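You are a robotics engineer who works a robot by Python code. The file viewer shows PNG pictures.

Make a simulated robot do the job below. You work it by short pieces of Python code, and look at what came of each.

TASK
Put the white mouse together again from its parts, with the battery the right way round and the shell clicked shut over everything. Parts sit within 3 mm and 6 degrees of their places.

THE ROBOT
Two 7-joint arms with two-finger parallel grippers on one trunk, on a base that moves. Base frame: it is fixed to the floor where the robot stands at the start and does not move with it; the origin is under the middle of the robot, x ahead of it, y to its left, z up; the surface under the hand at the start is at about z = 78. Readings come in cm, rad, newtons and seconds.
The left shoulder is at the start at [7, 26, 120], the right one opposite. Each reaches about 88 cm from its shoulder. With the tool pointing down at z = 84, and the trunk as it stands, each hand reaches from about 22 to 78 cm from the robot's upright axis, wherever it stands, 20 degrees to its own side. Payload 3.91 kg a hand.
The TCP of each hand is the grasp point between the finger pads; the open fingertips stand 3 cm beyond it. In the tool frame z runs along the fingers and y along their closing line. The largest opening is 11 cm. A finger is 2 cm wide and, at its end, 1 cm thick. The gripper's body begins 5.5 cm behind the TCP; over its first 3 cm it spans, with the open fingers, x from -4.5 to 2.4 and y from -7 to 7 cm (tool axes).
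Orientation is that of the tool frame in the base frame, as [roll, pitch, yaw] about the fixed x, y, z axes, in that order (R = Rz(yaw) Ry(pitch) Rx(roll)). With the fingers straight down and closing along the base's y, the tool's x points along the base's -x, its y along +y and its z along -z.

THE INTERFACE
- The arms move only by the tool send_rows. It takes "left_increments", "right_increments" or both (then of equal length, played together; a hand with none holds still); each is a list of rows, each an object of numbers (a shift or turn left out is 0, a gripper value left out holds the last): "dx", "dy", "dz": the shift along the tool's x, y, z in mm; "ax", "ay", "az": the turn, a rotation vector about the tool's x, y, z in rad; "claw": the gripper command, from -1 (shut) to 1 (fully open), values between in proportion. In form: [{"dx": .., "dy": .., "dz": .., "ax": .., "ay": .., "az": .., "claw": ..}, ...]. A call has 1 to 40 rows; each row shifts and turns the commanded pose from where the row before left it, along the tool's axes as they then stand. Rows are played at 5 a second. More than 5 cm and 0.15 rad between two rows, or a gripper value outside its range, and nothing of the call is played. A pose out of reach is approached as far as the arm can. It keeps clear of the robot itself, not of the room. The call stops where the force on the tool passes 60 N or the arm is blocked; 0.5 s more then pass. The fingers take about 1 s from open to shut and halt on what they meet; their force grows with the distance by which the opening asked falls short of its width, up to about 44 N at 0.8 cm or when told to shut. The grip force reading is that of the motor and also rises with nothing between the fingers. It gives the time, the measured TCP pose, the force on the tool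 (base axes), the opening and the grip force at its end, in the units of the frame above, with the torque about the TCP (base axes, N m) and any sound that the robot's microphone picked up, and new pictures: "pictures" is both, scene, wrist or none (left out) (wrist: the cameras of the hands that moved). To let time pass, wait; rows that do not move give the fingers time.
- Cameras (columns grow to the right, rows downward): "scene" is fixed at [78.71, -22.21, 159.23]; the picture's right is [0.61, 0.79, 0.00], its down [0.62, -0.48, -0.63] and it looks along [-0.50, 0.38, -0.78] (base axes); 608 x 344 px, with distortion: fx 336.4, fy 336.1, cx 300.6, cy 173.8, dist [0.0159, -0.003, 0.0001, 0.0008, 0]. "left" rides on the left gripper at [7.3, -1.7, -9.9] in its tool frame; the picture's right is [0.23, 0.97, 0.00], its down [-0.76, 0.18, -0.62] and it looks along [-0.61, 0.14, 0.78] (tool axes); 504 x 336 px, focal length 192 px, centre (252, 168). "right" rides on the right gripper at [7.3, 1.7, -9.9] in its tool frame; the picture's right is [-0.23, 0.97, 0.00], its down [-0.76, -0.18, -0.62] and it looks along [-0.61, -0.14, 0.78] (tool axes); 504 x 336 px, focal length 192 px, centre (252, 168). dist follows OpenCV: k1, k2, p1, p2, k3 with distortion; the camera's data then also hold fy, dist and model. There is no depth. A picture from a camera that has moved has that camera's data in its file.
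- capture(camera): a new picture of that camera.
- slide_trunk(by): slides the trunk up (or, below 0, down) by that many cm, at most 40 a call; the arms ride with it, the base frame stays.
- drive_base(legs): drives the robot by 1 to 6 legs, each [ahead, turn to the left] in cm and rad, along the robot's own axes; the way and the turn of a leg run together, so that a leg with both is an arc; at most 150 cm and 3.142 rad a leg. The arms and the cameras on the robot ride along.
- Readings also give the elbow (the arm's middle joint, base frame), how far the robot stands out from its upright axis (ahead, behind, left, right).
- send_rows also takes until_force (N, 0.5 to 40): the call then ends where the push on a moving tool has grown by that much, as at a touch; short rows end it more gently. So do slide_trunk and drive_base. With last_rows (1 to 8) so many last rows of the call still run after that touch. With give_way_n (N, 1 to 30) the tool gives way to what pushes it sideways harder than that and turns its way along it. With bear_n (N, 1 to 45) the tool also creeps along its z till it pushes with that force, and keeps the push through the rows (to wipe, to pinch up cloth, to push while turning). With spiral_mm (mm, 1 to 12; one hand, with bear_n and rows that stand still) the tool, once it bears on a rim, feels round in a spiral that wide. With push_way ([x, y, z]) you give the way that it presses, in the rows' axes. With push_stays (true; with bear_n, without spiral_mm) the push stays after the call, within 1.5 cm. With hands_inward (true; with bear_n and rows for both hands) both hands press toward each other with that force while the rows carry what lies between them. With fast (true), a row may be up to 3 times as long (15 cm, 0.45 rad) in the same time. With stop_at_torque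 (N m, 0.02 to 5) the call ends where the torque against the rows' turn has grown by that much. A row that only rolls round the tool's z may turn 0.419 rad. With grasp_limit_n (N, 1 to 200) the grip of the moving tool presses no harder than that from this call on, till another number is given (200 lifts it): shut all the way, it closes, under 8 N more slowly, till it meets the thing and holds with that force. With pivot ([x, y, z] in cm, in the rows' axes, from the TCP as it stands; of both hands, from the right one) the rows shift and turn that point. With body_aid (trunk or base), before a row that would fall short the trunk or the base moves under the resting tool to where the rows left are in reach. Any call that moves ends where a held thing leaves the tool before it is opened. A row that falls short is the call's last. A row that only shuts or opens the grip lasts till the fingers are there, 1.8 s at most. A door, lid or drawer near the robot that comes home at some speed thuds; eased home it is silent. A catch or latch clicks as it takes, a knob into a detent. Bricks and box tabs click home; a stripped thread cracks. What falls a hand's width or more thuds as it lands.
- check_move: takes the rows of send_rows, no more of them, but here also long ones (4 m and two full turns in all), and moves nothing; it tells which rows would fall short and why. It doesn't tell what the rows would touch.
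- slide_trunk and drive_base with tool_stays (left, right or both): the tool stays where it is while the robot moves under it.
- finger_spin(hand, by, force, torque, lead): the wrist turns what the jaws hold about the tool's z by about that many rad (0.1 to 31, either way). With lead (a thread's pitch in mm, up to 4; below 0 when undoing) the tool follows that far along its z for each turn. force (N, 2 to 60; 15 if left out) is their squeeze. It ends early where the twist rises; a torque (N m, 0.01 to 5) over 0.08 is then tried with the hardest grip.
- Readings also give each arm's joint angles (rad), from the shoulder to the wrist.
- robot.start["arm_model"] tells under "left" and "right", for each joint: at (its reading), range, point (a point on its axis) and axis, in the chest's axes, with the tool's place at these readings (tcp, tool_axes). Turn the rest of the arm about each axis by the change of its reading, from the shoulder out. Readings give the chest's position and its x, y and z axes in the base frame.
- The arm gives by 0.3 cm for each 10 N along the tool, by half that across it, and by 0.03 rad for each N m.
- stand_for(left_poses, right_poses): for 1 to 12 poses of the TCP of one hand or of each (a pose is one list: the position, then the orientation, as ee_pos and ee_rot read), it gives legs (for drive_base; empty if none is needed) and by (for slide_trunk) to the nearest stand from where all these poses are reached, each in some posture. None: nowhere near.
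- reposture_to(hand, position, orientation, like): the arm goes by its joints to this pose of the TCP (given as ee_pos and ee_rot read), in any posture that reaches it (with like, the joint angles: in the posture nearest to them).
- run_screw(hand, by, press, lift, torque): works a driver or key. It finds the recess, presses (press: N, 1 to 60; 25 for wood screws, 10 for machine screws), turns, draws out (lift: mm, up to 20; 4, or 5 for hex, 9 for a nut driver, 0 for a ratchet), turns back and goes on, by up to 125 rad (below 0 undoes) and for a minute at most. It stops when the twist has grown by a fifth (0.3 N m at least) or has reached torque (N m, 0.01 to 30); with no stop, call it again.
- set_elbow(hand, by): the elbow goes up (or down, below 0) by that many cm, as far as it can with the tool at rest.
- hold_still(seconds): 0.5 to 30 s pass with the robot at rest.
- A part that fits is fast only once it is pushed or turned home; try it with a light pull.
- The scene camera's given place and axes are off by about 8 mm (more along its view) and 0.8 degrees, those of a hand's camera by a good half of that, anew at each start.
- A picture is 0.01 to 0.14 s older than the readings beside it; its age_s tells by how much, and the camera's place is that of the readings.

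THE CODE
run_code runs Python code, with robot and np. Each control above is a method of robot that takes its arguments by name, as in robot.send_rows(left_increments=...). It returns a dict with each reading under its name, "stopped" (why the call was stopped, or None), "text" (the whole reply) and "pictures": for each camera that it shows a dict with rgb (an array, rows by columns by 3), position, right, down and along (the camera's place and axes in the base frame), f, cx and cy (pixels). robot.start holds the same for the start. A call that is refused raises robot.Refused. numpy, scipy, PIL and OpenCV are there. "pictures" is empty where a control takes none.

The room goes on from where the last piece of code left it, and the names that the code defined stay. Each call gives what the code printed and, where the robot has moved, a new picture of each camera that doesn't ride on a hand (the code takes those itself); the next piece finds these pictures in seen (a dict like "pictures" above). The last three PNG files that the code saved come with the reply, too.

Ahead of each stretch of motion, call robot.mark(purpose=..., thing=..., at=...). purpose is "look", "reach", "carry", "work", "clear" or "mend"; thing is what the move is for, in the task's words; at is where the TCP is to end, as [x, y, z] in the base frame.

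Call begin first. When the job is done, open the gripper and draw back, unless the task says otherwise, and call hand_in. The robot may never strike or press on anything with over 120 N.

Request:
begin()

```text
The code runs in /workdir/runs/start0.
time: 0.0
left_ee_pos: [52.9, 34.77, 107.23]
left_ee_rot: [-3.141, 0.002, 3.141]
left_ft_force: [-0.4, 0.1, 0.4]
left_ft_torque: [0.0, 0.01, 0.02]
left_opening: 10.99
left_grip_force: 0.1
left_joint angles: [-0.794, 2.543, 0.677, 1.77, -1.066, 0.532, 2.592]
left_elbow: [31.96, 45.37, 141.05]
right_ee_pos: [38.0, -7.48, 103.3]
right_ee_rot: [3.141, 0.0, -3.141]
right_ft_force: [0.4, -0.4, 0.3]
right_ft_torque: [0.01, 0.04, -0.01]
right_opening: 11.01
right_grip_force: 0.0
right_joint angles: [1.873, 0.206, -1.541, 2.218, -1.459, 0.29, -2.679]
right_elbow: [42.9, -30.54, 131.22]
trunk travel left (down, up): [-71.0, 23.0]
robot x, y, heading: [0.22, -0.13, -0.0]
stands out: [58.1, 28.4, 54.0, 37.4]
chest position: [0.08, 0.14, 120.1]
chest axes: [[1.0, 0.0, -0.0002], [0.0, 1.0, -0.0001], [0.0002, 0.0001, 1.0]]
at 0 s; pictures: scene
```

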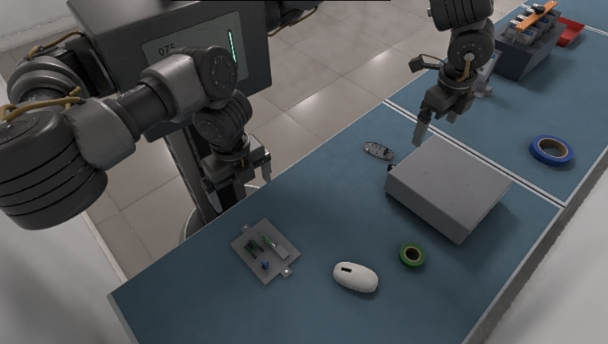

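```python
from PIL import Image
import cv2
print(robot.start.keys())
print(robot.start['arm_model'])
P={}
for c in ['scene','left','right']:
    r=robot.capture(camera=c)
    p=r['pictures'][c]; P[c]=p
    print(c,{k:v for k,v in p.items() if k!='rgb'})
    im=Image.fromarray(p['rgb']); im.resize((im.width*3,im.height*3),Image.LANCZOS).save(c+'.png')
```

```text
dict_keys(['stopped', 'text', 'time', 'left_ee_pos', 'left_ee_rot', 'left_ft_force', 'left_ft_torque', 'left_opening', 'left_grip_force', 'left_joint angles', 'left_elbow', 'right_ee_pos', 'right_ee_rot', 'right_ft_force', 'right_ft_torque', 'right_opening', 'right_grip_force', 'right_joint angles', 'right_elbow', 'trunk travel left (down, up)', 'robot x, y, heading', 'stands out', 'chest position', 'chest axes', 'pictures', 'arm_model'])
{'left': {'at': [-0.79412, 2.54312, 0.67806, 1.76941, -1.06727, 0.5318, 2.59234], 'range': [[-1.15192, 2.96706], [-0.40143, 2.56563], [-2.56563, 2.56563], [0.03491, 2.51327], [-1.46608, 1.46608], [-2.00713, 2.00713], [-3.00197, 3.00197]], 'point': [[6.98, 18.77, 0.01], [6.98, 26.0, 0.01], [13.67, 32.4, 6.59], [31.75, 45.71, 20.98], [49.48, 32.74, 12.9], [52.84, 34.79, 6.22], [52.84, 34.79, 0.72]], 'axis': [[0.0, -1.0, -0.0001], [0.7011, 0.0001, -0.7131], [-0.5891, -0.5634, -0.5793], [0.1269, 0.6435, -0.7549], [-0.735, -0.45, -0.5072], [-0.5222, 0.8528, 0.0001], [0.0, -0.0001, 1.0]], 'slides': [False, False, False, False, False, False, False], 'tcp': [52.84, 34.79, -12.78], 'tool_axes': [[-1.0, -0.0002, 0.0], [-0.0002, 1.0, 0.0001], [0.0, 0.0001, -1.0]]}, 'right': {'at': [1.87309, 0.20525, -1.54147, 2.21919, -1.45997, 0.28972, -2.67838], 'range': [[-1.15192, 2.96706], [-0.40143, 2.56563], [-2.56563, 2.56563], [0.03491, 2.51327], [-1.46608, 1.46608], [-2.00713, 2.00713], [-3.00197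, 3.00197]], 'point': [[6.98, -18.79, 0.01], [6.98, -26.03, 0.01], [17.59, -28.34, 3.32], [42.92, -30.71, 11.31], [35.92, -8.42, 9.76], [37.9, -7.42, 2.33], [37.9, -7.42, -3.17]], 'axis': [[0.0, -1.0, -0.0001], [0.2979, 0.0001, -0.9546], [0.9346, -0.2038, 0.2916], [-0.3034, -0.0288, 0.9524], [0.8571, 0.4284, 0.286], [-0.4473, 0.8944, 0.0007], [-0.0001, 0.0007, -1.0]], 'slides': [False, False, False, False, False, False, False], 'tcp': [37.9, -7.41, -16.67], 'tool_axes': [[-1.0, -0.0005, 0.0001], [-0.0005, 1.0, 0.0007], [-0.0001, 0.0007, -1.0]]}}
scene {'position': array([ 78.71, -22.21, 159.23]), 'right': array([0.6132, 0.7899, 0.    ]), 'down': array([ 0.6155, -0.4778, -0.6268]), 'along': array([-0.4951,  0.3843, -0.7792]), 'f': 336.4, 'cx': 300.6, 'cy': 173.8, 'fy': 336.1, 'dist': array([ 0.0159, -0.003 ,  0.0001,  0.0008,  0.    ]), 'model': 'radial', 'age_s': 0.095}
left {'position': array([ 45.59,  33.21, 117.2 ]), 'right': array([-2.273e-01,  9.738e-01,  4.000e-04]), 'down': array([0.7615, 0.1774, 0.6234]), 'along': array([ 0.607 ,  0.142 , -0.7819]), 'f': 191.9, 'cx': 252.0, 'cy': 168.0, 'age_s': 0.025}
right {'position': array([ 30.57,  -5.82, 113.11]), 'right': array([2.267e-01, 9.739e-01, 1.000e-04]), 'down': array([ 0.7622, -0.1775,  0.6225]), 'along': array([ 0.6062, -0.141 , -0.7827]), 'f': 191.9, 'cx': 252.0, 'cy': 168.0, 'age_s': 0.047}
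at 0 s; pictures: scene.png, left.png, right.png
```

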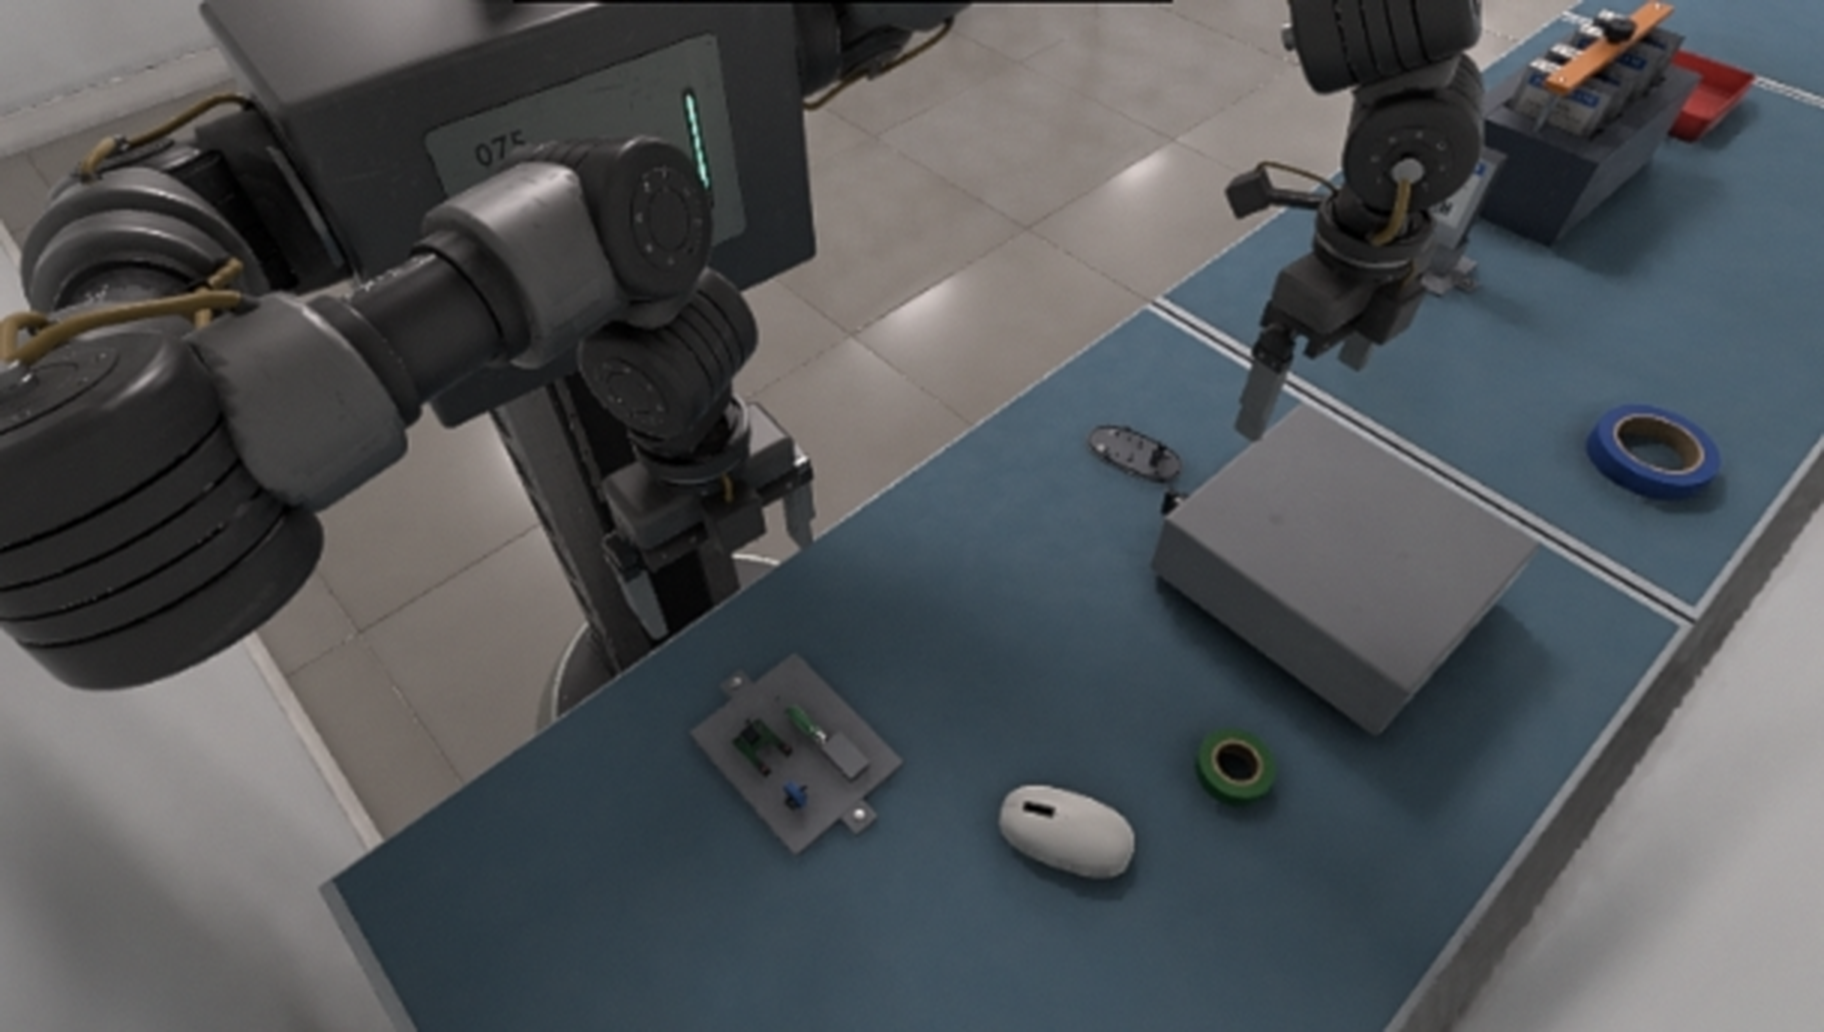

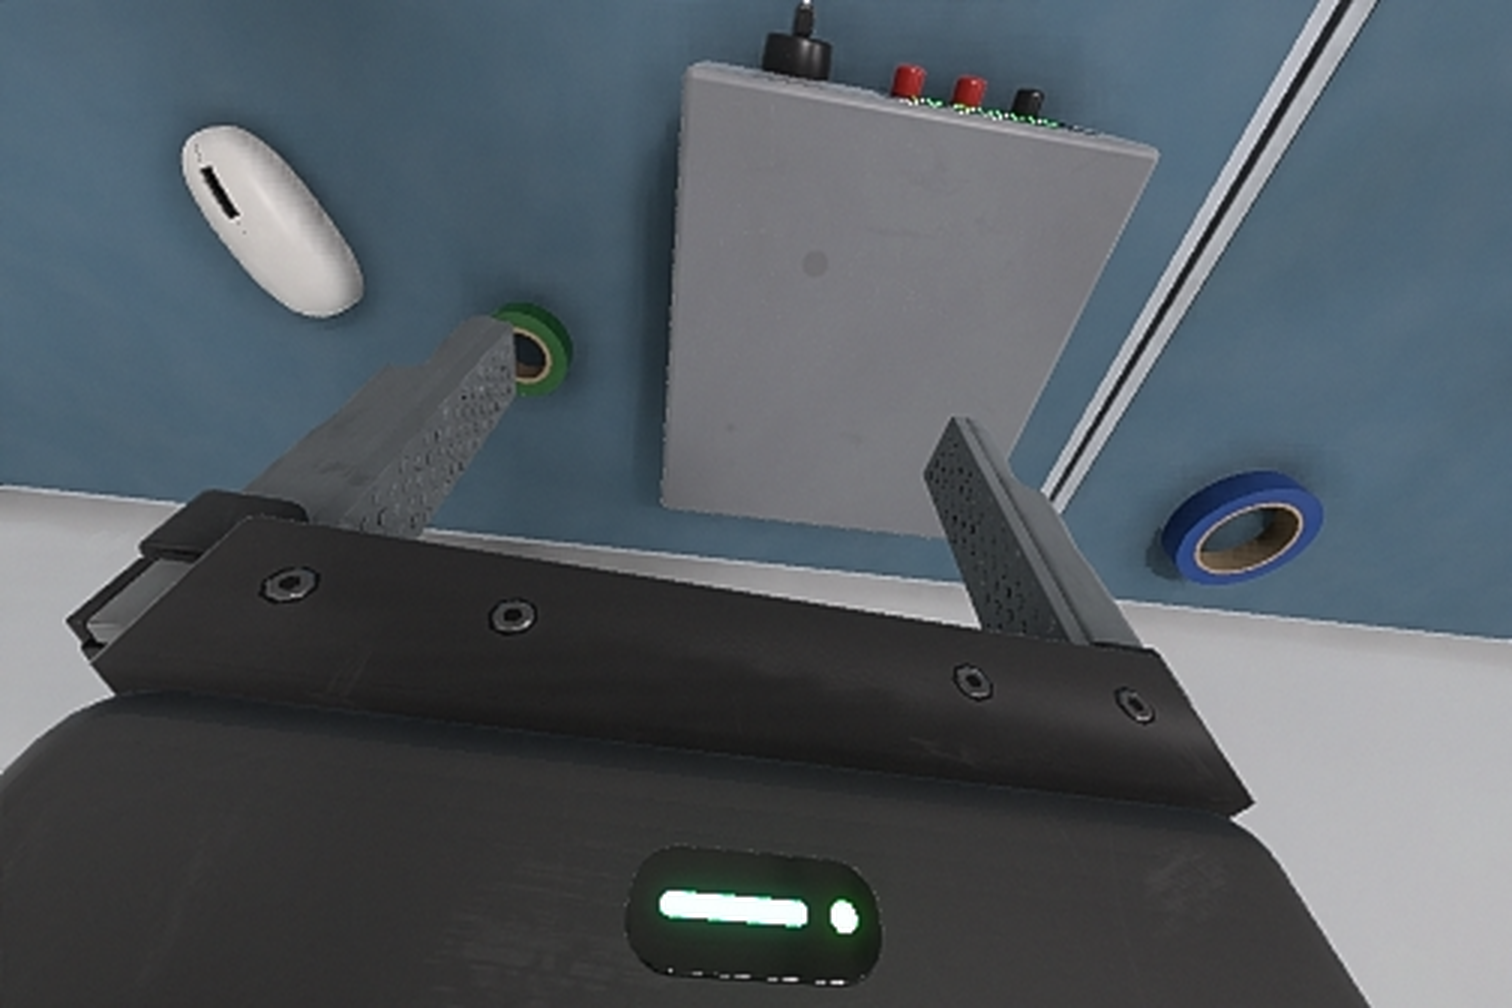

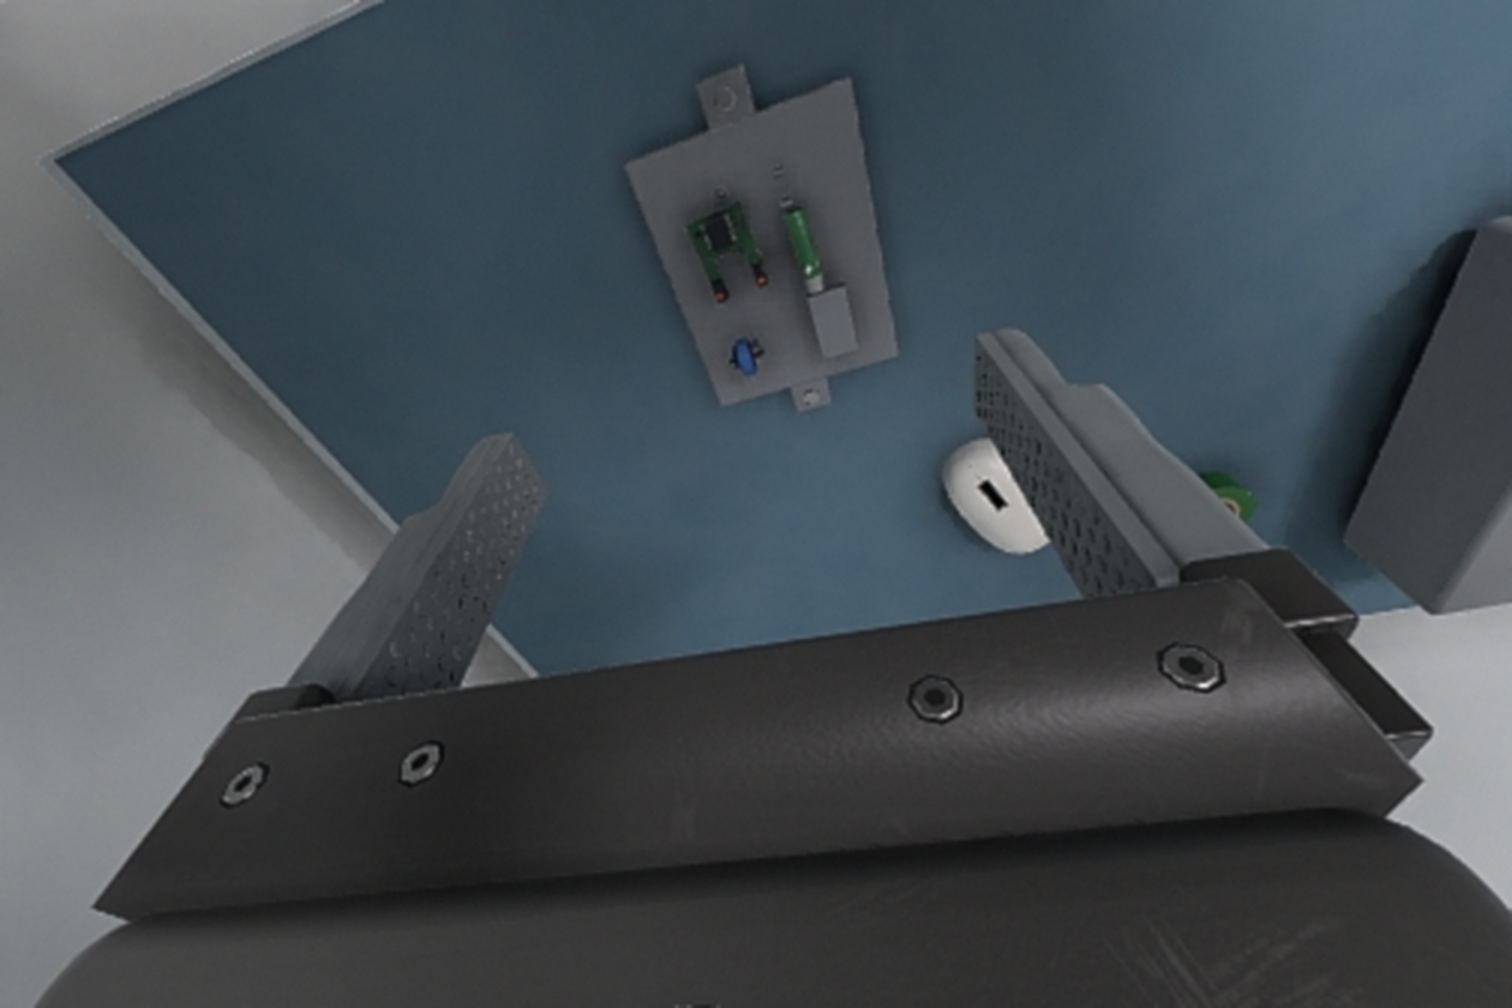

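```python
from scipy.spatial.transform import Rotation as Rot
def cap(c,n=6):
    ims=[]
    for i in range(n):
        p=robot.capture(camera=c)['pictures'][c]; ims.append(p['rgb'].astype(float))
    p=dict(p); p['rgb']=np.clip(np.mean(ims,0)+.5,0,255).astype(np.uint8); p['f32']=np.mean(ims,0); p['sd']=np.std(ims,0).mean()
    return p
def ray(p,u,v):
    if 'dist' in p:
        K=np.array([[p['f'],0,p['cx']],[0,p['fy'],p['cy']],[0,0,1]])
        x,y=cv2.undistortPoints(np.array([[[u,v]]],float),K,np.array(p['dist'],float))[0,0]
    else:
        x=(u-p['cx'])/p['f']; y=(v-p['cy'])/p['f']
    d=np.array(p['along'])+x*np.array(p['right'])+y*np.array(p['down'])
    return np.array(p['position'],float),d/np.linalg.norm(d)
def hit(p,u,v,z):
    o,d=ray(p,u,v); return o+d*(z-o[2])/d[2]
def proj(p,X):
    X=np.atleast_2d(np.array(X,float))-p['position']
    x=X@p['right']/(X@p['along']); y=X@p['down']/(X@p['along'])
    if 'dist' in p:
        k1,k2,p1,p2,k3=p['dist']; r2=x*x+y*y; g=1+k1*r2+k2*r2*r2
        x,y=x*g+2*p1*x*y+p2*(r2+2*x*x), y*g+p1*(r2+2*y*y)+2*p2*x*y
    return np.c_[p['cx']+p['f']*x,p['cy']+p.get('fy',p['f'])*y]
def tri(obs):
    A=np.zeros((3,3));b=np.zeros(3)
    for p,u,v in obs:
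        o,d=ray(p,u,v);M=np.eye(3)-np.outer(d,d);A+=M;b+=M@o
    X=np.linalg.solve(A,b)
    return X,[np.round(proj(p,X)[0]-[u,v],1) for p,u,v in obs]
def crop(p,u0,v0,u1,v1,name,s=None,gain=1.0,pts=None,step=10,gam=1.0):
    s=s or int(min(1400/(u1-u0),1100/(v1-v0)))
    a=p.get('f32',p['rgb'].astype(float))[v0:v1,u0:u1]
    a=255*np.clip(a*gain/255,0,1)**gam
    a=np.clip(cv2.resize(a,None,fx=s,fy=s,interpolation=cv2.INTER_CUBIC),0,255).astype(np.uint8).copy()
    for u in range((u0//step+1)*step,u1,step):
        x=int((u-u0+.5)*s); cv2.line(a,(x,0),(x,8),(255,255,0),1); cv2.putText(a,str(u),(x-12,20),0,0.4,(255,255,0),1)
    for v in range((v0//step+1)*step,v1,step):
        y=int((v-v0+.5)*s); cv2.line(a,(0,y),(8,y),(255,255,0),1); cv2.putText(a,str(v),(10,y+4),0,0.4,(255,255,0),1)
    if pts is not None:
        for u,v in pts: cv2.circle(a,(int((u-u0+.5)*s),int((v-v0+.5)*s)),2,(255,0,255),-1)
    Image.fromarray(a).save(name); print(name,'origin',u0,v0,'scale',s)
S0=cap('scene',10);R0=cap('right',10);L0=cap('left',10)
print(S0['sd'],R0['sd'],L0['sd'])
crop(S0,350,130,410,175,'a.png',gain=1.6)
crop(S0,225,210,310,290,'b.png',gain=1.6)
crop(R0,200,15,310,145,'c.png',gain=1.6)
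for n,uv in dict(base=(378,151),board=(253,247),bat=(268,240),wheel=(265,265),shell=(355,277)).items(): print(n,hit(S0,*uv,79))
print(robot.capture(camera='scene')['text'])
```

```text
0.7061435985023081 2.3302018992033884 3.5100311272937357
a.png origin 350 130 scale 23
b.png origin 225 210 scale 13
c.png origin 200 15 scale 8
base [35.59391599 42.92898765 79.        ]
board [39.46253671 -7.43450729 79.        ]
bat [40.18873688 -3.21209673 79.        ]
wheel [45.47507069 -7.73197246 79.        ]
shell [61.55751697  7.96598203 79.        ]
taken
at 0 s; pictures: a.png, b.png, c.png
```

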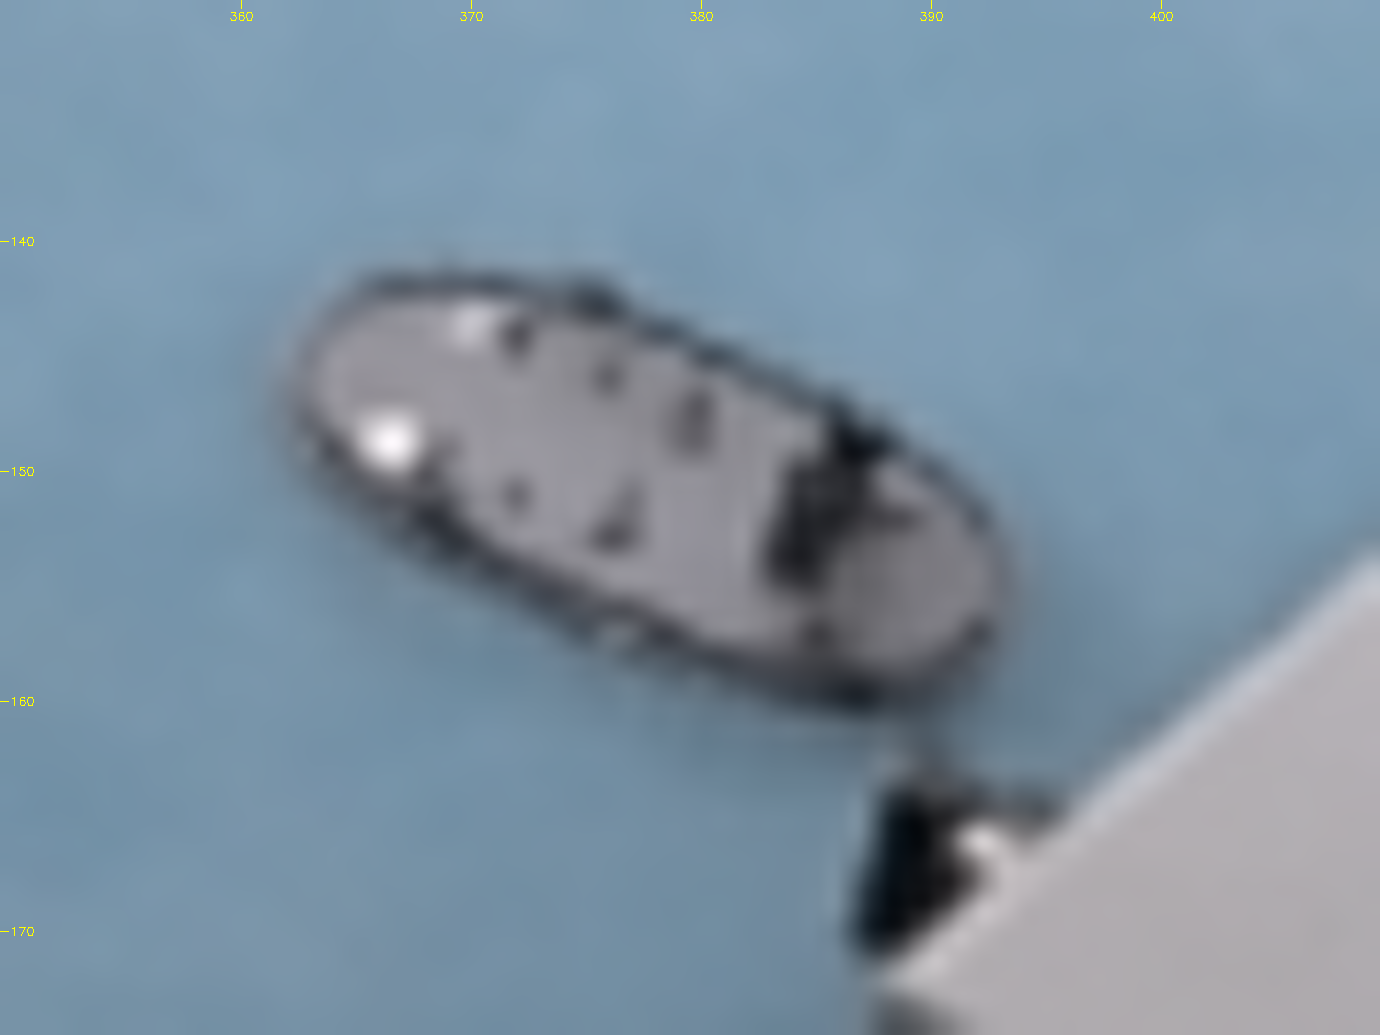

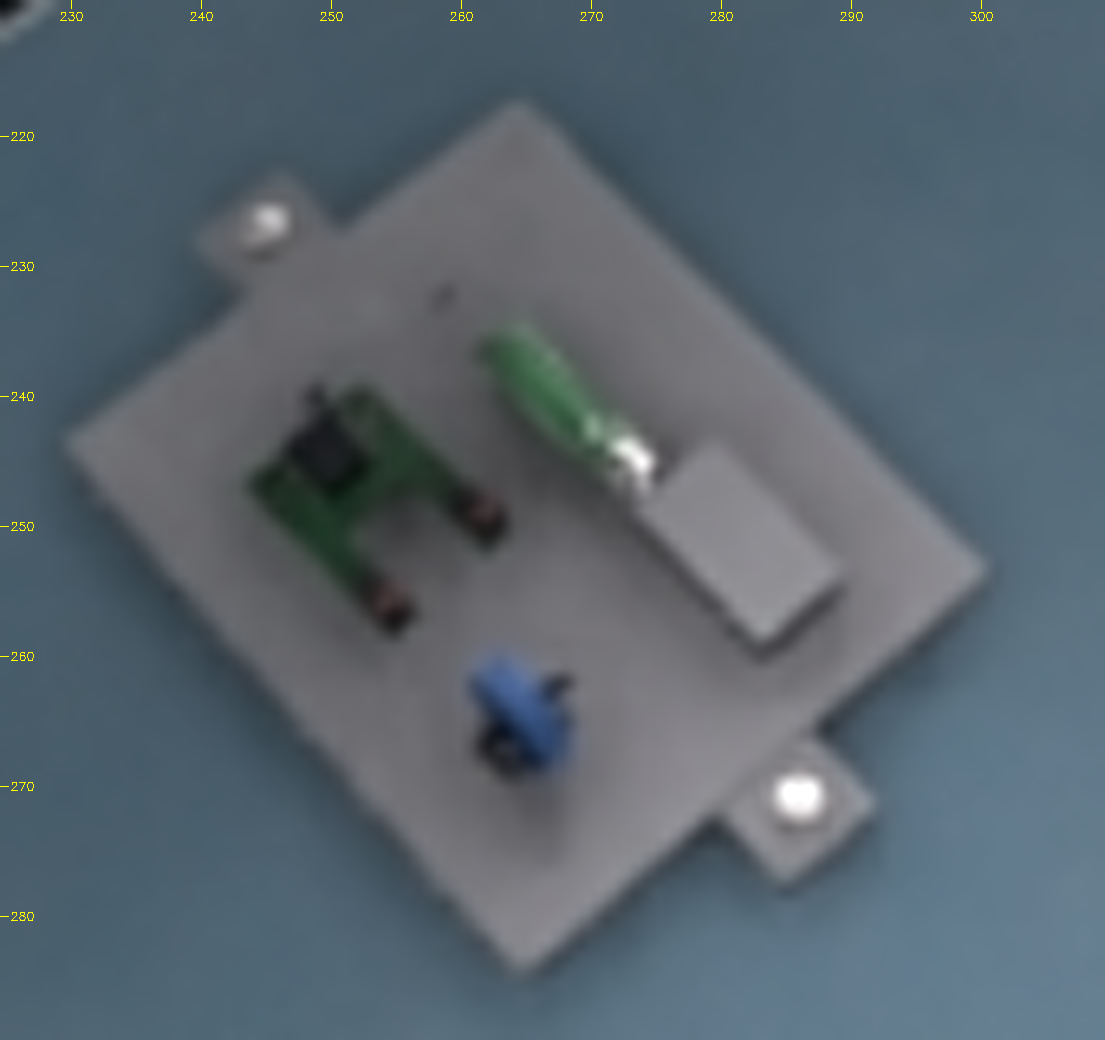

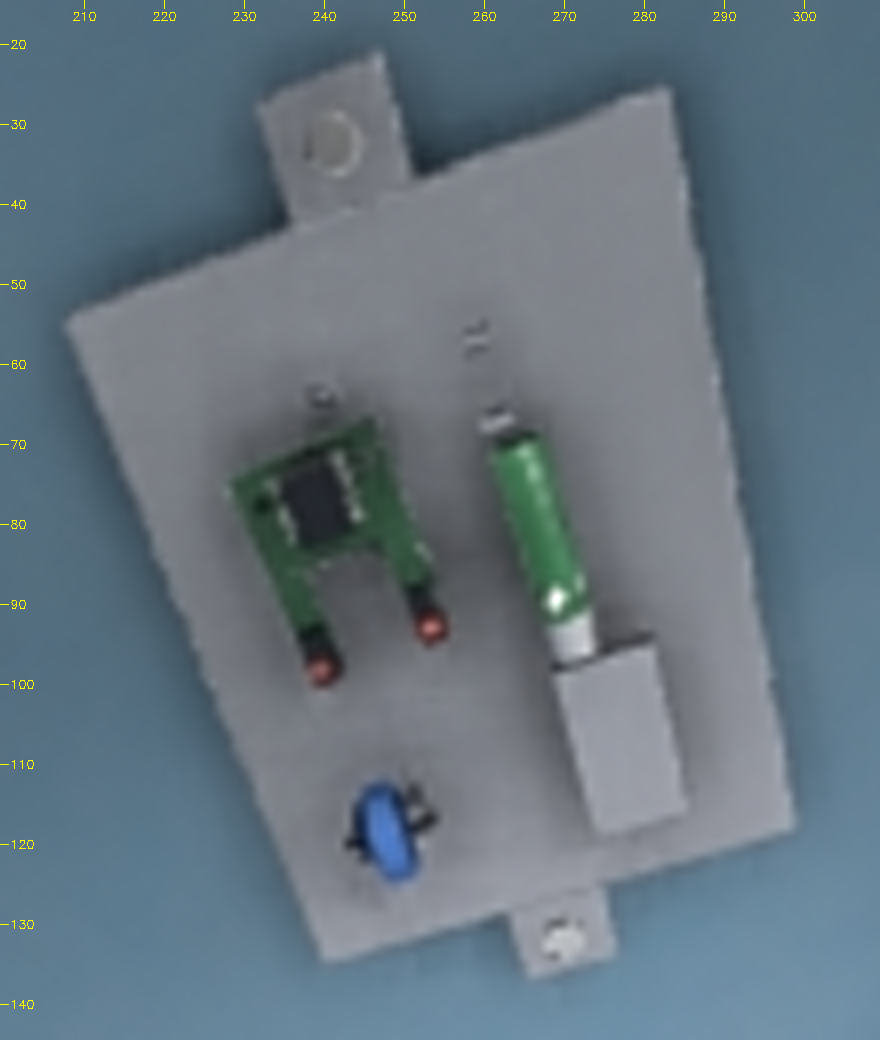

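```python
np.set_printoptions(precision=2,suppress=True,linewidth=150)
for n,s,r in [('c1',(229.5,243.5),(207.8,54.5)),('c2',(264.5,217),(283,25.5)),('c3',(300.5,253),(299,118)),('c4',(264.7,284.5),(240,135)),
 ('bolt1',(245,226.8),(241.3,32.5)),('bolt2',(286,271),(270,132)),('sw1',(254.3,255.8),(239.7,98)),('sw2',(261.6,248.8),(253.2,92.7)),('chip',(249.6,244.5),(239.3,77)),
 ('wheel',(264.6,264.3),(247.7,118.5)),('blk1',(273.4,249),(268.8,98.5)),('blk2',(279.4,243.2),(281,94.3)),('blk3',(289.2,253.3),(285.3,115.8)),('blk4',(283,259),(274,119)),('batneg',(263,235.5),(263.8,69.7)),('batband',(272,244),(270.5,91.5))]:
    print(n,*tri([(S0,*s),(R0,*r)]))
crop(L0,45,25,135,120,'a.png',gain=1.)
crop(S0,325,250,390,300,'b.png',gain=1.)
crop(L0,200,0,400,70,'c.png',gain=1.4)
for uv in [(362,145),(394,157)]: print(hit(S0,*uv,78.5))
```

```text
c1 [ 34.14 -12.62  78.83] [array([-4.1,  0.3]), array([6.9, 2. ])]
c2 [32.99 -0.68 77.95] [array([-3.3,  1.5]), array([6.7, 0.2])]
c3 [47.98  0.51 78.14] [array([-3.4,  2.1]), array([5.4, 0.1])]
c4 [ 48.94 -11.49  78.4 ] [array([-4.4,  1.3]), array([5.3, 0.6])]
bolt1 [32.53 -6.82 78.8 ] [array([-3.9,  0.8]), array([7.1, 1.5])]
bolt2 [49.56 -5.43 78.49] [array([-4. ,  1.8]), array([5.3, 0.4])]
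sw1 [41.47 -9.51 79.25] [array([-4.,  1.]), array([5.9, 0.8])]
sw2 [41.08 -6.99 79.3 ] [array([-3.9,  1.3]), array([6. , 0.7])]
chip [38.12 -8.71 79.38] [array([-3.7,  0.9]), array([5.9, 1. ])]
wheel [45.24 -8.91 79.82] [array([-4.4,  1.4]), array([6. , 0.7])]
blk1 [42.83 -4.53 78.73] [array([-3.8,  1.6]), array([5.9, 0.5])]
blk2 [42.53 -2.34 78.79] [array([-3.5,  1.7]), array([5.8, 0.3])]
blk3 [46.54 -2.09 79.05] [array([-3.6,  1.9]), array([5.5, 0.3])]
blk4 [46.74 -4.24 78.99] [array([-3.8,  1.8]), array([5.5, 0.4])]
batneg [38.01 -4.53 79.02] [array([-3.7,  1.4]), array([6.4, 0.6])]
batband [41.59 -4.06 79.05] [array([-3.7,  1.6]), array([5.9, 0.4])]
a.png origin 45 25 scale 11
b.png origin 325 250 scale 21
c.png origin 200 0 scale 7
[30.2  41.13 78.5 ]
[40.3  45.47 78.5 ]
at 0 s; pictures: a.png, b.png, c.png
```

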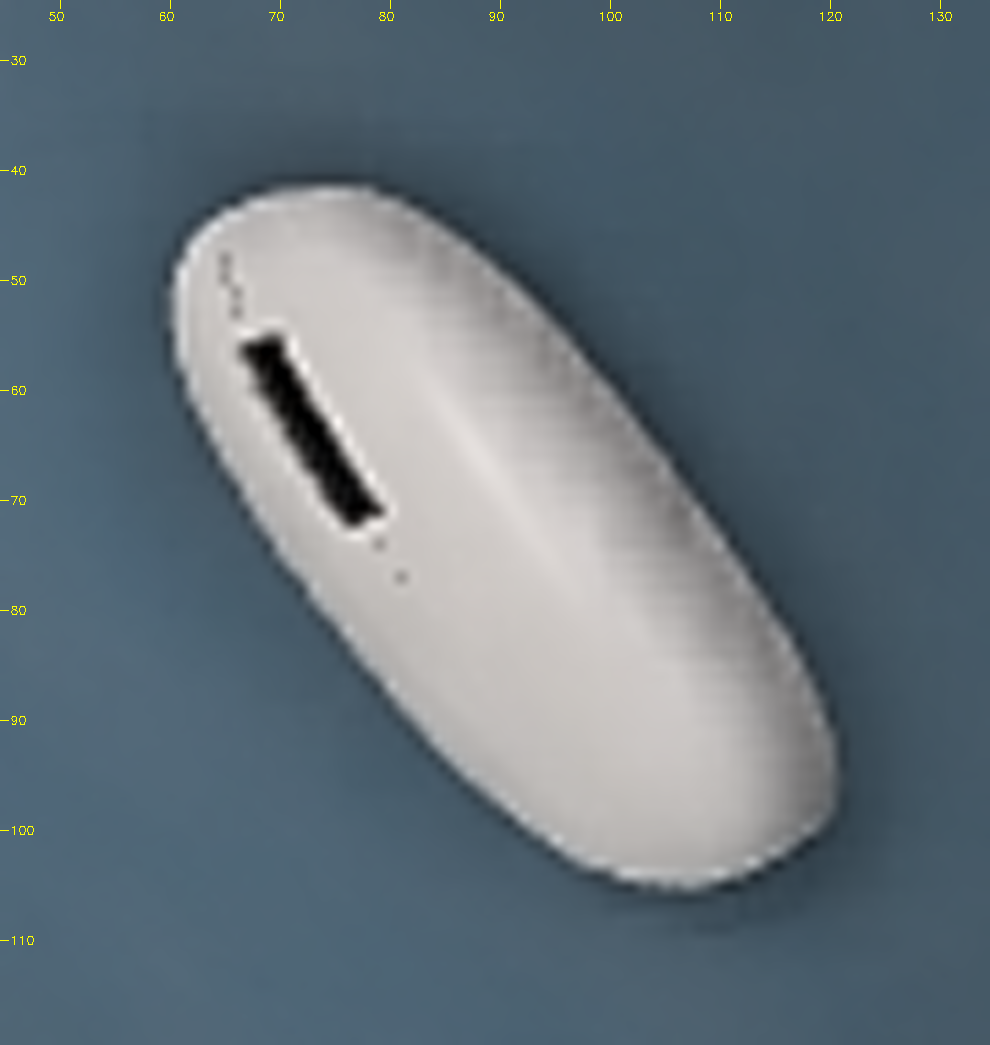

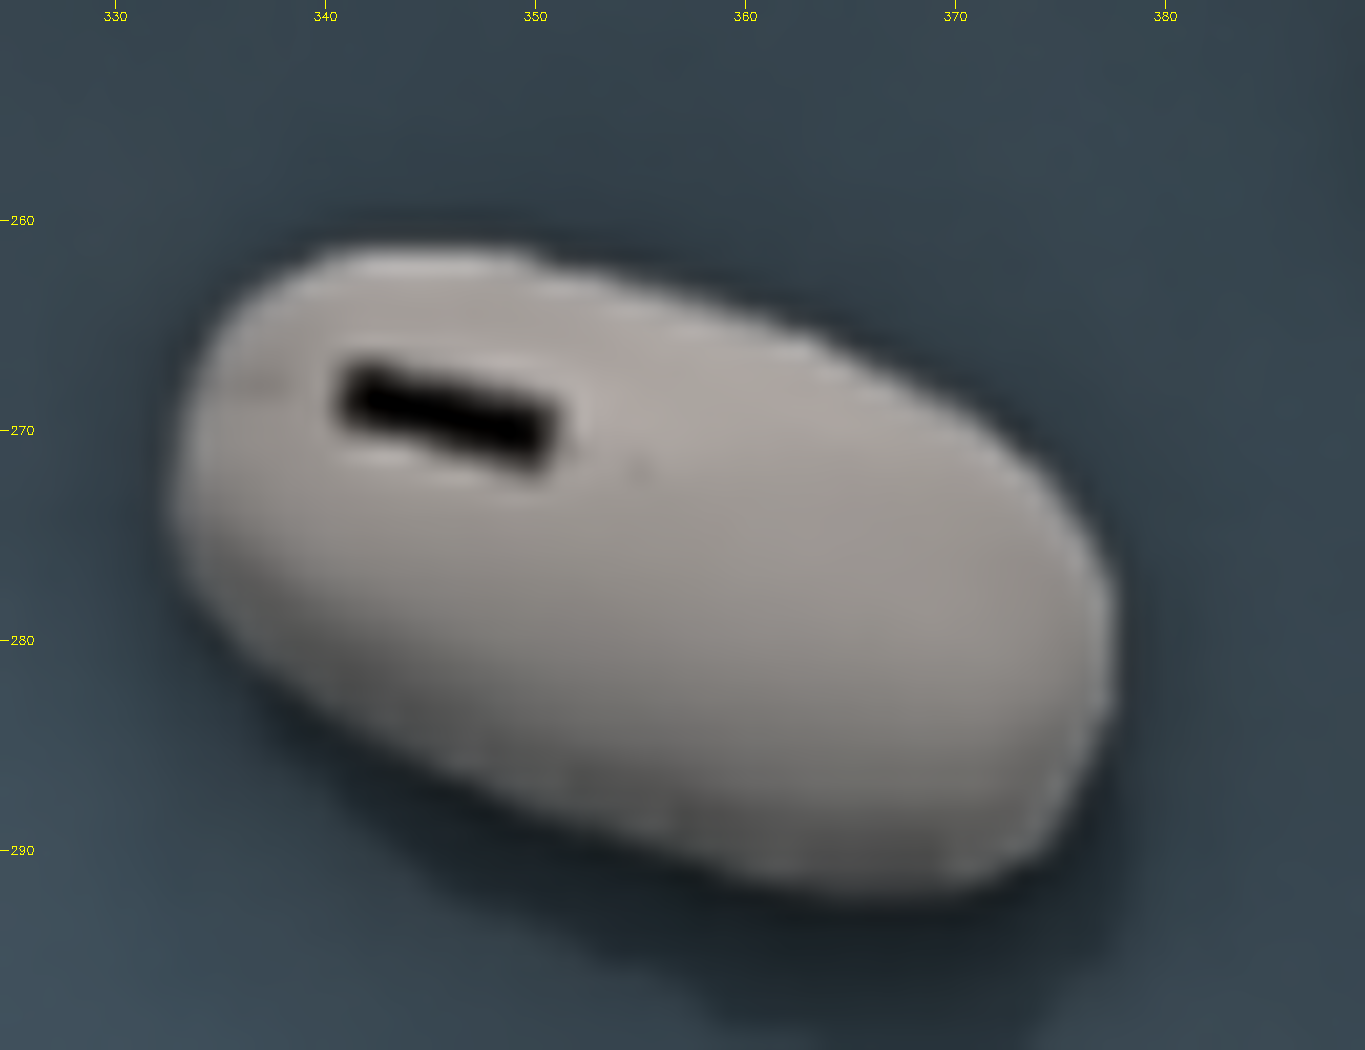

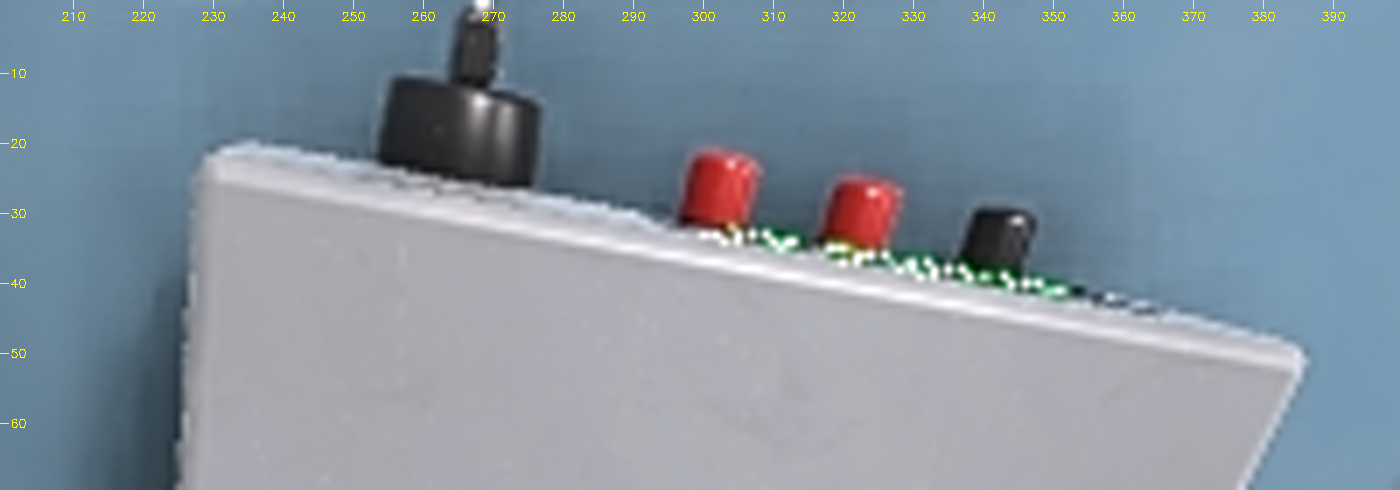

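```python
for n,s,l in [('box near-right',(386,177),(229,22)),('box near-left',(434,135),(386,50)),('box far-right',(465,232),(221,168)),('slot1',(341,268),(68.2,55.7)),('slot2',(351,270.5),(78.2,71.8)),('blue',(552,149),(416,179)),('knob',(389,167),(266,12))]:
    print(n,*tri([(S0,*s),(L0,*l)]))
def Rdown(psi,tilt=0):
    # fingers down, tool -x heading psi (deg) from base +x; tilt>0 leans fingers forward
    return (Rot.from_euler('z',psi,degrees=True)*Rot.from_euler('y',-tilt,degrees=True)*Rot.from_matrix(np.diag([-1.,1,-1])))
cmd={h:[np.array(robot.start[h+'_ee_pos'],float),Rdown(0)] for h in ['left','right']}
cmd['left'][0]=np.array([52.87,34.82,107.26])
def rows_from(p0,R0_,poses):
    rows=[]
    for ps in poses:
        p,R=ps[0],ps[1]
        d=R0_.inv().apply(np.array(p)-p0)*10; a=(R0_.inv()*R).as_rotvec()
        row=dict(dx=d[0],dy=d[1],dz=d[2],ax=a[0],ay=a[1],az=a[2])
        if len(ps)>2 and ps[2] is not None: row['claw']=ps[2]
        rows.append({k:float(v) for k,v in row.items()}); p0,R0_=np.array(p,float),R
    return rows
def chk(h,poses):
    print(robot.check_move(**{h+'_increments':rows_from(*cmd[h],poses)})['text'])
chk('left',[([36,42,90],Rdown(23)),([35,42,81.5],Rdown(23)),([36,42,90],Rdown(23)),([39,-8,90],Rdown(8)),([39,-8,81.5],Rdown(8)),([45,-9,81.5],Rdown(8)),([61,7,90],Rdown(30)),([61,7,81.5],Rdown(30))])
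chk('left',[([36,42,90],Rdown(23)),([32,41,81.5],Rdown(113))])
chk('left',[([36,42,90],Rdown(23)),([32,41,81.5],Rdown(-67))])
```

```text
box near-right [47.45 30.87 86.96] [array([-2.2, -0.7]), array([1.7, 5.8])]
box near-left [45.83 51.71 88.57] [array([-4. ,  0.7]), array([2.9, 8.3])]
box far-right [71.   33.01 87.02] [array([-2.7,  0.5]), array([1.6, 2.5])]
slot1 [57.88  5.66 81.49] [array([-2.2, -1. ]), array([3.1, 3.8])]
slot2 [59.95  6.89 82.05] [array([-2.4, -0.9]), array([2.9, 3.7])]
blue [69.38 85.12 79.36] [array([-3.1,  3. ]), array([4.5, 2.9])]
knob [45.23 35.08 85.93] [array([-1.4, -0.4]), array([0.8, 3.7])]
left hand would fall short: row 4, 5, 6, 7, 8 (row 4: joint 1, 7 at its end (1 is at the shoulder); short by 49.9 cm and 0.262 rad; another posture of the arm reaches the last pose; with body_aid the robot looks for a place from which the rows are in reach)
left hand would fall short: row 2 (row 2: joint 1, 7 at its end (1 is at the shoulder); short by 9.4 cm and 1.571 rad; another posture of the arm reaches the last pose; with body_aid the robot looks for a place from which the rows are in reach)
every row is in reach
at 0 s; pictures: scene
```

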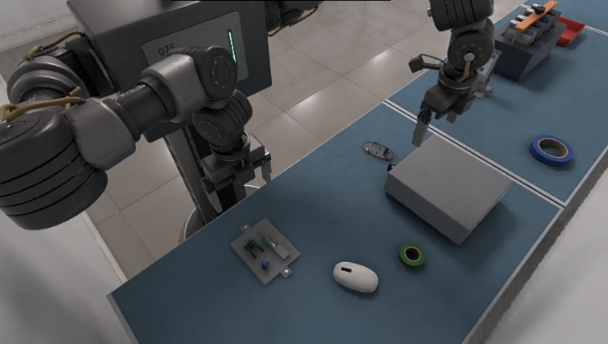

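```python
from scipy.optimize import least_squares
AM=robot.start['arm_model']
def fk(h,q,full=False):
    m=AM[h]; R=np.eye(3); t=np.zeros(3); pts=[]
    for i in range(7):
        a=np.array(m['axis'][i]); a=a/np.linalg.norm(a); p=np.array(m['point'][i])
        pts.append(R@p+t)
        Ri=Rot.from_rotvec(a*(q[i]-m['at'][i])).as_matrix()
        t=R@(p-Ri@p)+t; R=R@Ri
    out=(R@np.array(m['tcp'])+t, R@np.array(m['tool_axes']).T)
    return out+(np.array(pts),) if full else out
def ik(h,p,R,q0,chest=(0,0,120.1),th=0):
    Rz=Rot.from_euler('z',th,degrees=True); p=Rz.inv().apply(np.array(p,float)-chest); R=Rz.inv()*R
    rg=np.array(AM[h]['range']); mid=rg.mean(1); w=(rg[:,1]-rg[:,0])/2
    def f(q):
        a,b=fk(h,q); return np.r_[a-p,30*(Rot.from_matrix(b)*R.inv()).as_rotvec(),0.05*((q-mid)/w)**3]
    s=least_squares(f,np.clip(q0,rg[:,0]+1e-3,rg[:,1]-1e-3),bounds=(rg[:,0],rg[:,1]))
    return s.x,np.linalg.norm(s.fun[:6]),Rz.apply(fk(h,s.x,True)[2][3])+chest
def pose6(p,R): return [float(x) for x in list(p)+list(R.as_euler('xyz'))]
T=[([35,42,90],23),([35,42,82],23),([35,42,82],-67),([35,42,82],113),([35,42,82],203),([39,-8,82],7),([39,-8,82],-83),([39,-8,82],-173),([61,7,82],30),([61,7,82],-150)]
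for p,ps in T:
    b=min([ik('left',p,Rdown(ps),[1.5,0.6,-1.2,1.8,s5,0.3,s7]) for s5 in(-1,1) for s7 in (-2,0,2)],key=lambda x:x[1]); print('L',p,ps,b[0],round(b[1],2),b[2])
for p,ps in T:
    b=min([ik('right',p,Rdown(ps),[1.87,0.2,-1.5,2,-1.2,0.3,s7],th=40) for s7 in (-2,0,2)],key=lambda x:x[1]); print('R',p,ps,b[0],round(b[1],2),b[2])
print(robot.stand_for(right_poses=[pose6(p,Rdown(ps)) for p,ps in [T[0],T[1],T[5],T[8]]])['text'])
print(robot.stand_for(left_poses=[pose6(p,Rdown(ps)) for p,ps in T])['text'])
print([hit(S0,*uv,78) for uv in [(108,296),(383,101)]])
```

```text
L [35, 42, 90] 23 [ 1.54  1.26 -1.68  2.3  -1.47 -0.1   3.  ] 0.27 [ 21.49  61.08 119.31]
L [35, 42, 82] 23 [ 1.46  1.2  -1.93  2.17 -1.21 -0.29  2.9 ] 0.0 [ 23.17  60.23 117.27]
L [35, 42, 82] -67 [ 1.68 -0.07  2.23  2.18  0.96 -0.26  1.56] 0.0 [ 44.89  25.63 122.19]
L [35, 42, 82] 113 [ 1.48  1.2  -1.96  2.17 -1.19 -0.28 -1.82] 0.0 [ 23.29  60.19 117.51]
L [35, 42, 82] 203 [ 1.48  1.2  -1.95  2.17 -1.19 -0.28 -0.24] 0.0 [ 23.28  60.2  117.49]
L [39, -8, 82] 7 [ 1.6  -0.29 -2.05  1.61 -1.08  0.01 -2.7 ] 0.0 [ 42.46  12.48 119.57]
L [39, -8, 82] -83 [ 1.55 -0.27 -1.98  1.59 -1.16 -0.03  1.98] 0.0 [ 42.65  13.15 118.03]
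L [39, -8, 82] -173 [ 1.56 -0.27 -2.    1.6  -1.15 -0.02  0.42] 0.0 [ 42.63  13.05 118.29]
L [61, 7, 82] 30 [ 1.43 -0.01 -1.77  0.87 -1.33  0.02  2.99] 0.0 [ 44.33  22.54 114.2 ]
L [61, 7, 82] -150 [ 1.53 -0.03 -2.06  0.97 -1.14  0.23  0.02] 0.0 [ 44.64  22.04 117.28]
R [35, 42, 90] 23 [ 1.8  -0.39 -2.25  1.08 -0.95  0.53 -2.84] 0.0 [ 37.01  18.98 125.86]
R [35, 42, 82] 23 [ 1.39 -0.39 -1.75  0.65 -1.37 -0.02  2.92] 0.0 [ 36.29  19.1  113.37]
R [35, 42, 82] -67 [ 1.5  -0.4  -2.06  0.8  -1.19  0.26 -1.58] 0.0 [ 36.66  19.37 116.12]
R [35, 42, 82] 113 [ 1.5  -0.4  -2.06  0.8  -1.18  0.26  1.57] 0.0 [ 36.66  19.37 116.13]
R [35, 42, 82] 203 [ 1.5  -0.4  -2.06  0.8  -1.19  0.26 -0.  ] 0.0 [ 36.66  19.37 116.12]
R [39, -8, 82] 7 [ 1.66  0.73 -2.57  2.51 -0.84 -0.63 -2.65] 1.69 [ 60.04 -14.8  120.13]
R [39, -8, 82] -83 [ 1.66  0.73 -2.57  2.51 -0.84 -0.63 -1.08] 1.69 [ 60.04 -14.8  120.14]
R [39, -8, 82] -173 [ 1.66  0.73 -2.57  2.51 -0.84 -0.63  0.49] 1.69 [ 60.04 -14.8  120.14]
R [61, 7, 82] 30 [ 1.54  0.75 -1.95  1.67 -1.17 -0.06  2.66] 0.0 [ 59.97 -14.44 117.98]
R [61, 7, 82] -150 [ 1.58  0.73 -2.03  1.68 -1.12 -0.04 -0.46] 0.0 [ 60.   -14.02 118.93]
legs: [[0.0, -1.571], [-22.5, 0.0], [0.0, 1.833]]
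by: 0.0
legs: [[0.0, -1.571], [7.5, 0.0], [0.0, 1.309]]
by: 0.0
[array([ 28.48, -41.46,  78.  ]), array([18.35, 63.68, 78.  ])]
at 0 s; pictures: scene
```

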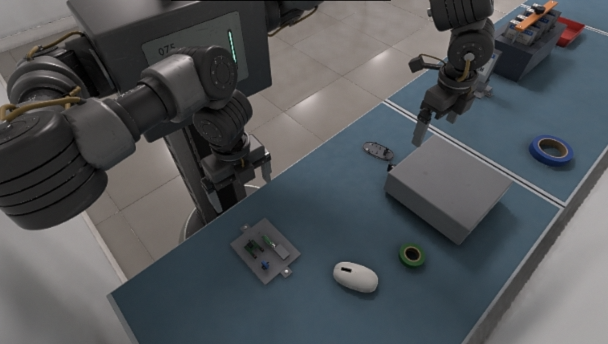

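```python
q0=np.array(AM['left']['at'])
for psi in [10,203]:
  for qi in ([1.5,1.26,-1.7,2.3,-1.4,-0.1,2.6],[2.3,0.9,-2.4,2.1,-1.1,0.5,2.6],[2.0,0.8,-2.0,2.1,-1.2,0.3,2.6]):
    qi=np.array(qi); 
    if psi>100: qi[6]=-0.3
    q,e,el=ik('left',[38,40,101],Rdown(psi),qi); print(psi,q,round(e,3),el)
    for s in [.2,.4,.6,.8]:
        a,b,pts=fk('left',q0+s*(q-q0),True); print('   ',a+[0,0,120.1],b[:,2],pts[3]+[0,0,120.1])
```

```text
10 [ 2.3   1.07 -2.26  2.31 -1.33  0.23  2.89] 0.0 [ 23.27  58.11 132.16]
    [ 41.96  55.36 113.1 ] [ 0.13  0.06 -0.99] [ 14.18  55.29 143.18]
    [ 32.77  58.25 104.57] [ 0.18 -0.16 -0.97] [  3.92  61.63 132.86]
    [33.86 48.26 96.36] [ 0.12 -0.41 -0.91] [  7.08  63.94 121.72]
    [36.89 38.73 95.93] [-0.01 -0.37 -0.93] [ 17.62  62.44 121.02]
10 [ 2.3   1.07 -2.26  2.31 -1.33  0.23  2.89] 0.0 [ 23.27  58.11 132.16]
    [ 41.96  55.36 113.1 ] [ 0.13  0.06 -0.99] [ 14.18  55.29 143.18]
    [ 32.77  58.25 104.57] [ 0.18 -0.16 -0.97] [  3.92  61.63 132.86]
    [33.86 48.26 96.36] [ 0.12 -0.41 -0.91] [  7.08  63.94 121.72]
    [36.89 38.73 95.93] [-0.01 -0.37 -0.93] [ 17.62  62.44 121.02]
10 [ 2.3   1.07 -2.26  2.31 -1.33  0.23  2.89] 0.0 [ 23.27  58.11 132.16]
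    [ 41.96  55.36 113.1 ] [ 0.13  0.06 -0.99] [ 14.18  55.29 143.18]
    [ 32.77  58.25 104.57] [ 0.18 -0.16 -0.97] [  3.92  61.63 132.86]
    [33.86 48.26 96.36] [ 0.12 -0.41 -0.91] [  7.08  63.94 121.72]
    [36.89 38.73 95.93] [-0.01 -0.37 -0.93] [ 17.62  62.44 121.02]
203 [ 2.3   1.07 -2.26  2.31 -1.33  0.23 -0.02] 0.0 [ 23.28  58.11 132.16]
    [ 41.96  55.35 113.1 ] [ 0.13  0.06 -0.99] [ 14.18  55.29 143.18]
    [ 32.77  58.25 104.57] [ 0.18 -0.16 -0.97] [  3.92  61.64 132.86]
    [33.86 48.26 96.36] [ 0.12 -0.41 -0.91] [  7.08  63.94 121.72]
    [36.89 38.73 95.93] [-0.01 -0.37 -0.93] [ 17.62  62.44 121.02]
203 [ 2.3   1.07 -2.26  2.31 -1.33  0.23 -0.02] 0.0 [ 23.28  58.11 132.16]
    [ 41.96  55.35 113.1 ] [ 0.13  0.06 -0.99] [ 14.18  55.29 143.18]
    [ 32.77  58.25 104.57] [ 0.18 -0.16 -0.97] [  3.92  61.64 132.86]
    [33.86 48.26 96.36] [ 0.12 -0.41 -0.91] [  7.08  63.94 121.72]
    [36.89 38.73 95.93] [-0.01 -0.37 -0.93] [ 17.62  62.44 121.02]
203 [ 2.3   1.07 -2.26  2.31 -1.33  0.23 -0.02] 0.0 [ 23.28  58.11 132.16]
    [ 41.96  55.35 113.1 ] [ 0.13  0.06 -0.99] [ 14.18  55.29 143.18]
    [ 32.77  58.25 104.57] [ 0.18 -0.16 -0.97] [  3.92  61.64 132.86]
    [33.86 48.26 96.36] [ 0.12 -0.41 -0.91] [  7.08  63.94 121.72]
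    [36.89 38.73 95.93] [-0.01 -0.37 -0.93] [ 17.62  62.44 121.02]
at 0 s; pictures: none, as the robot has not moved
```

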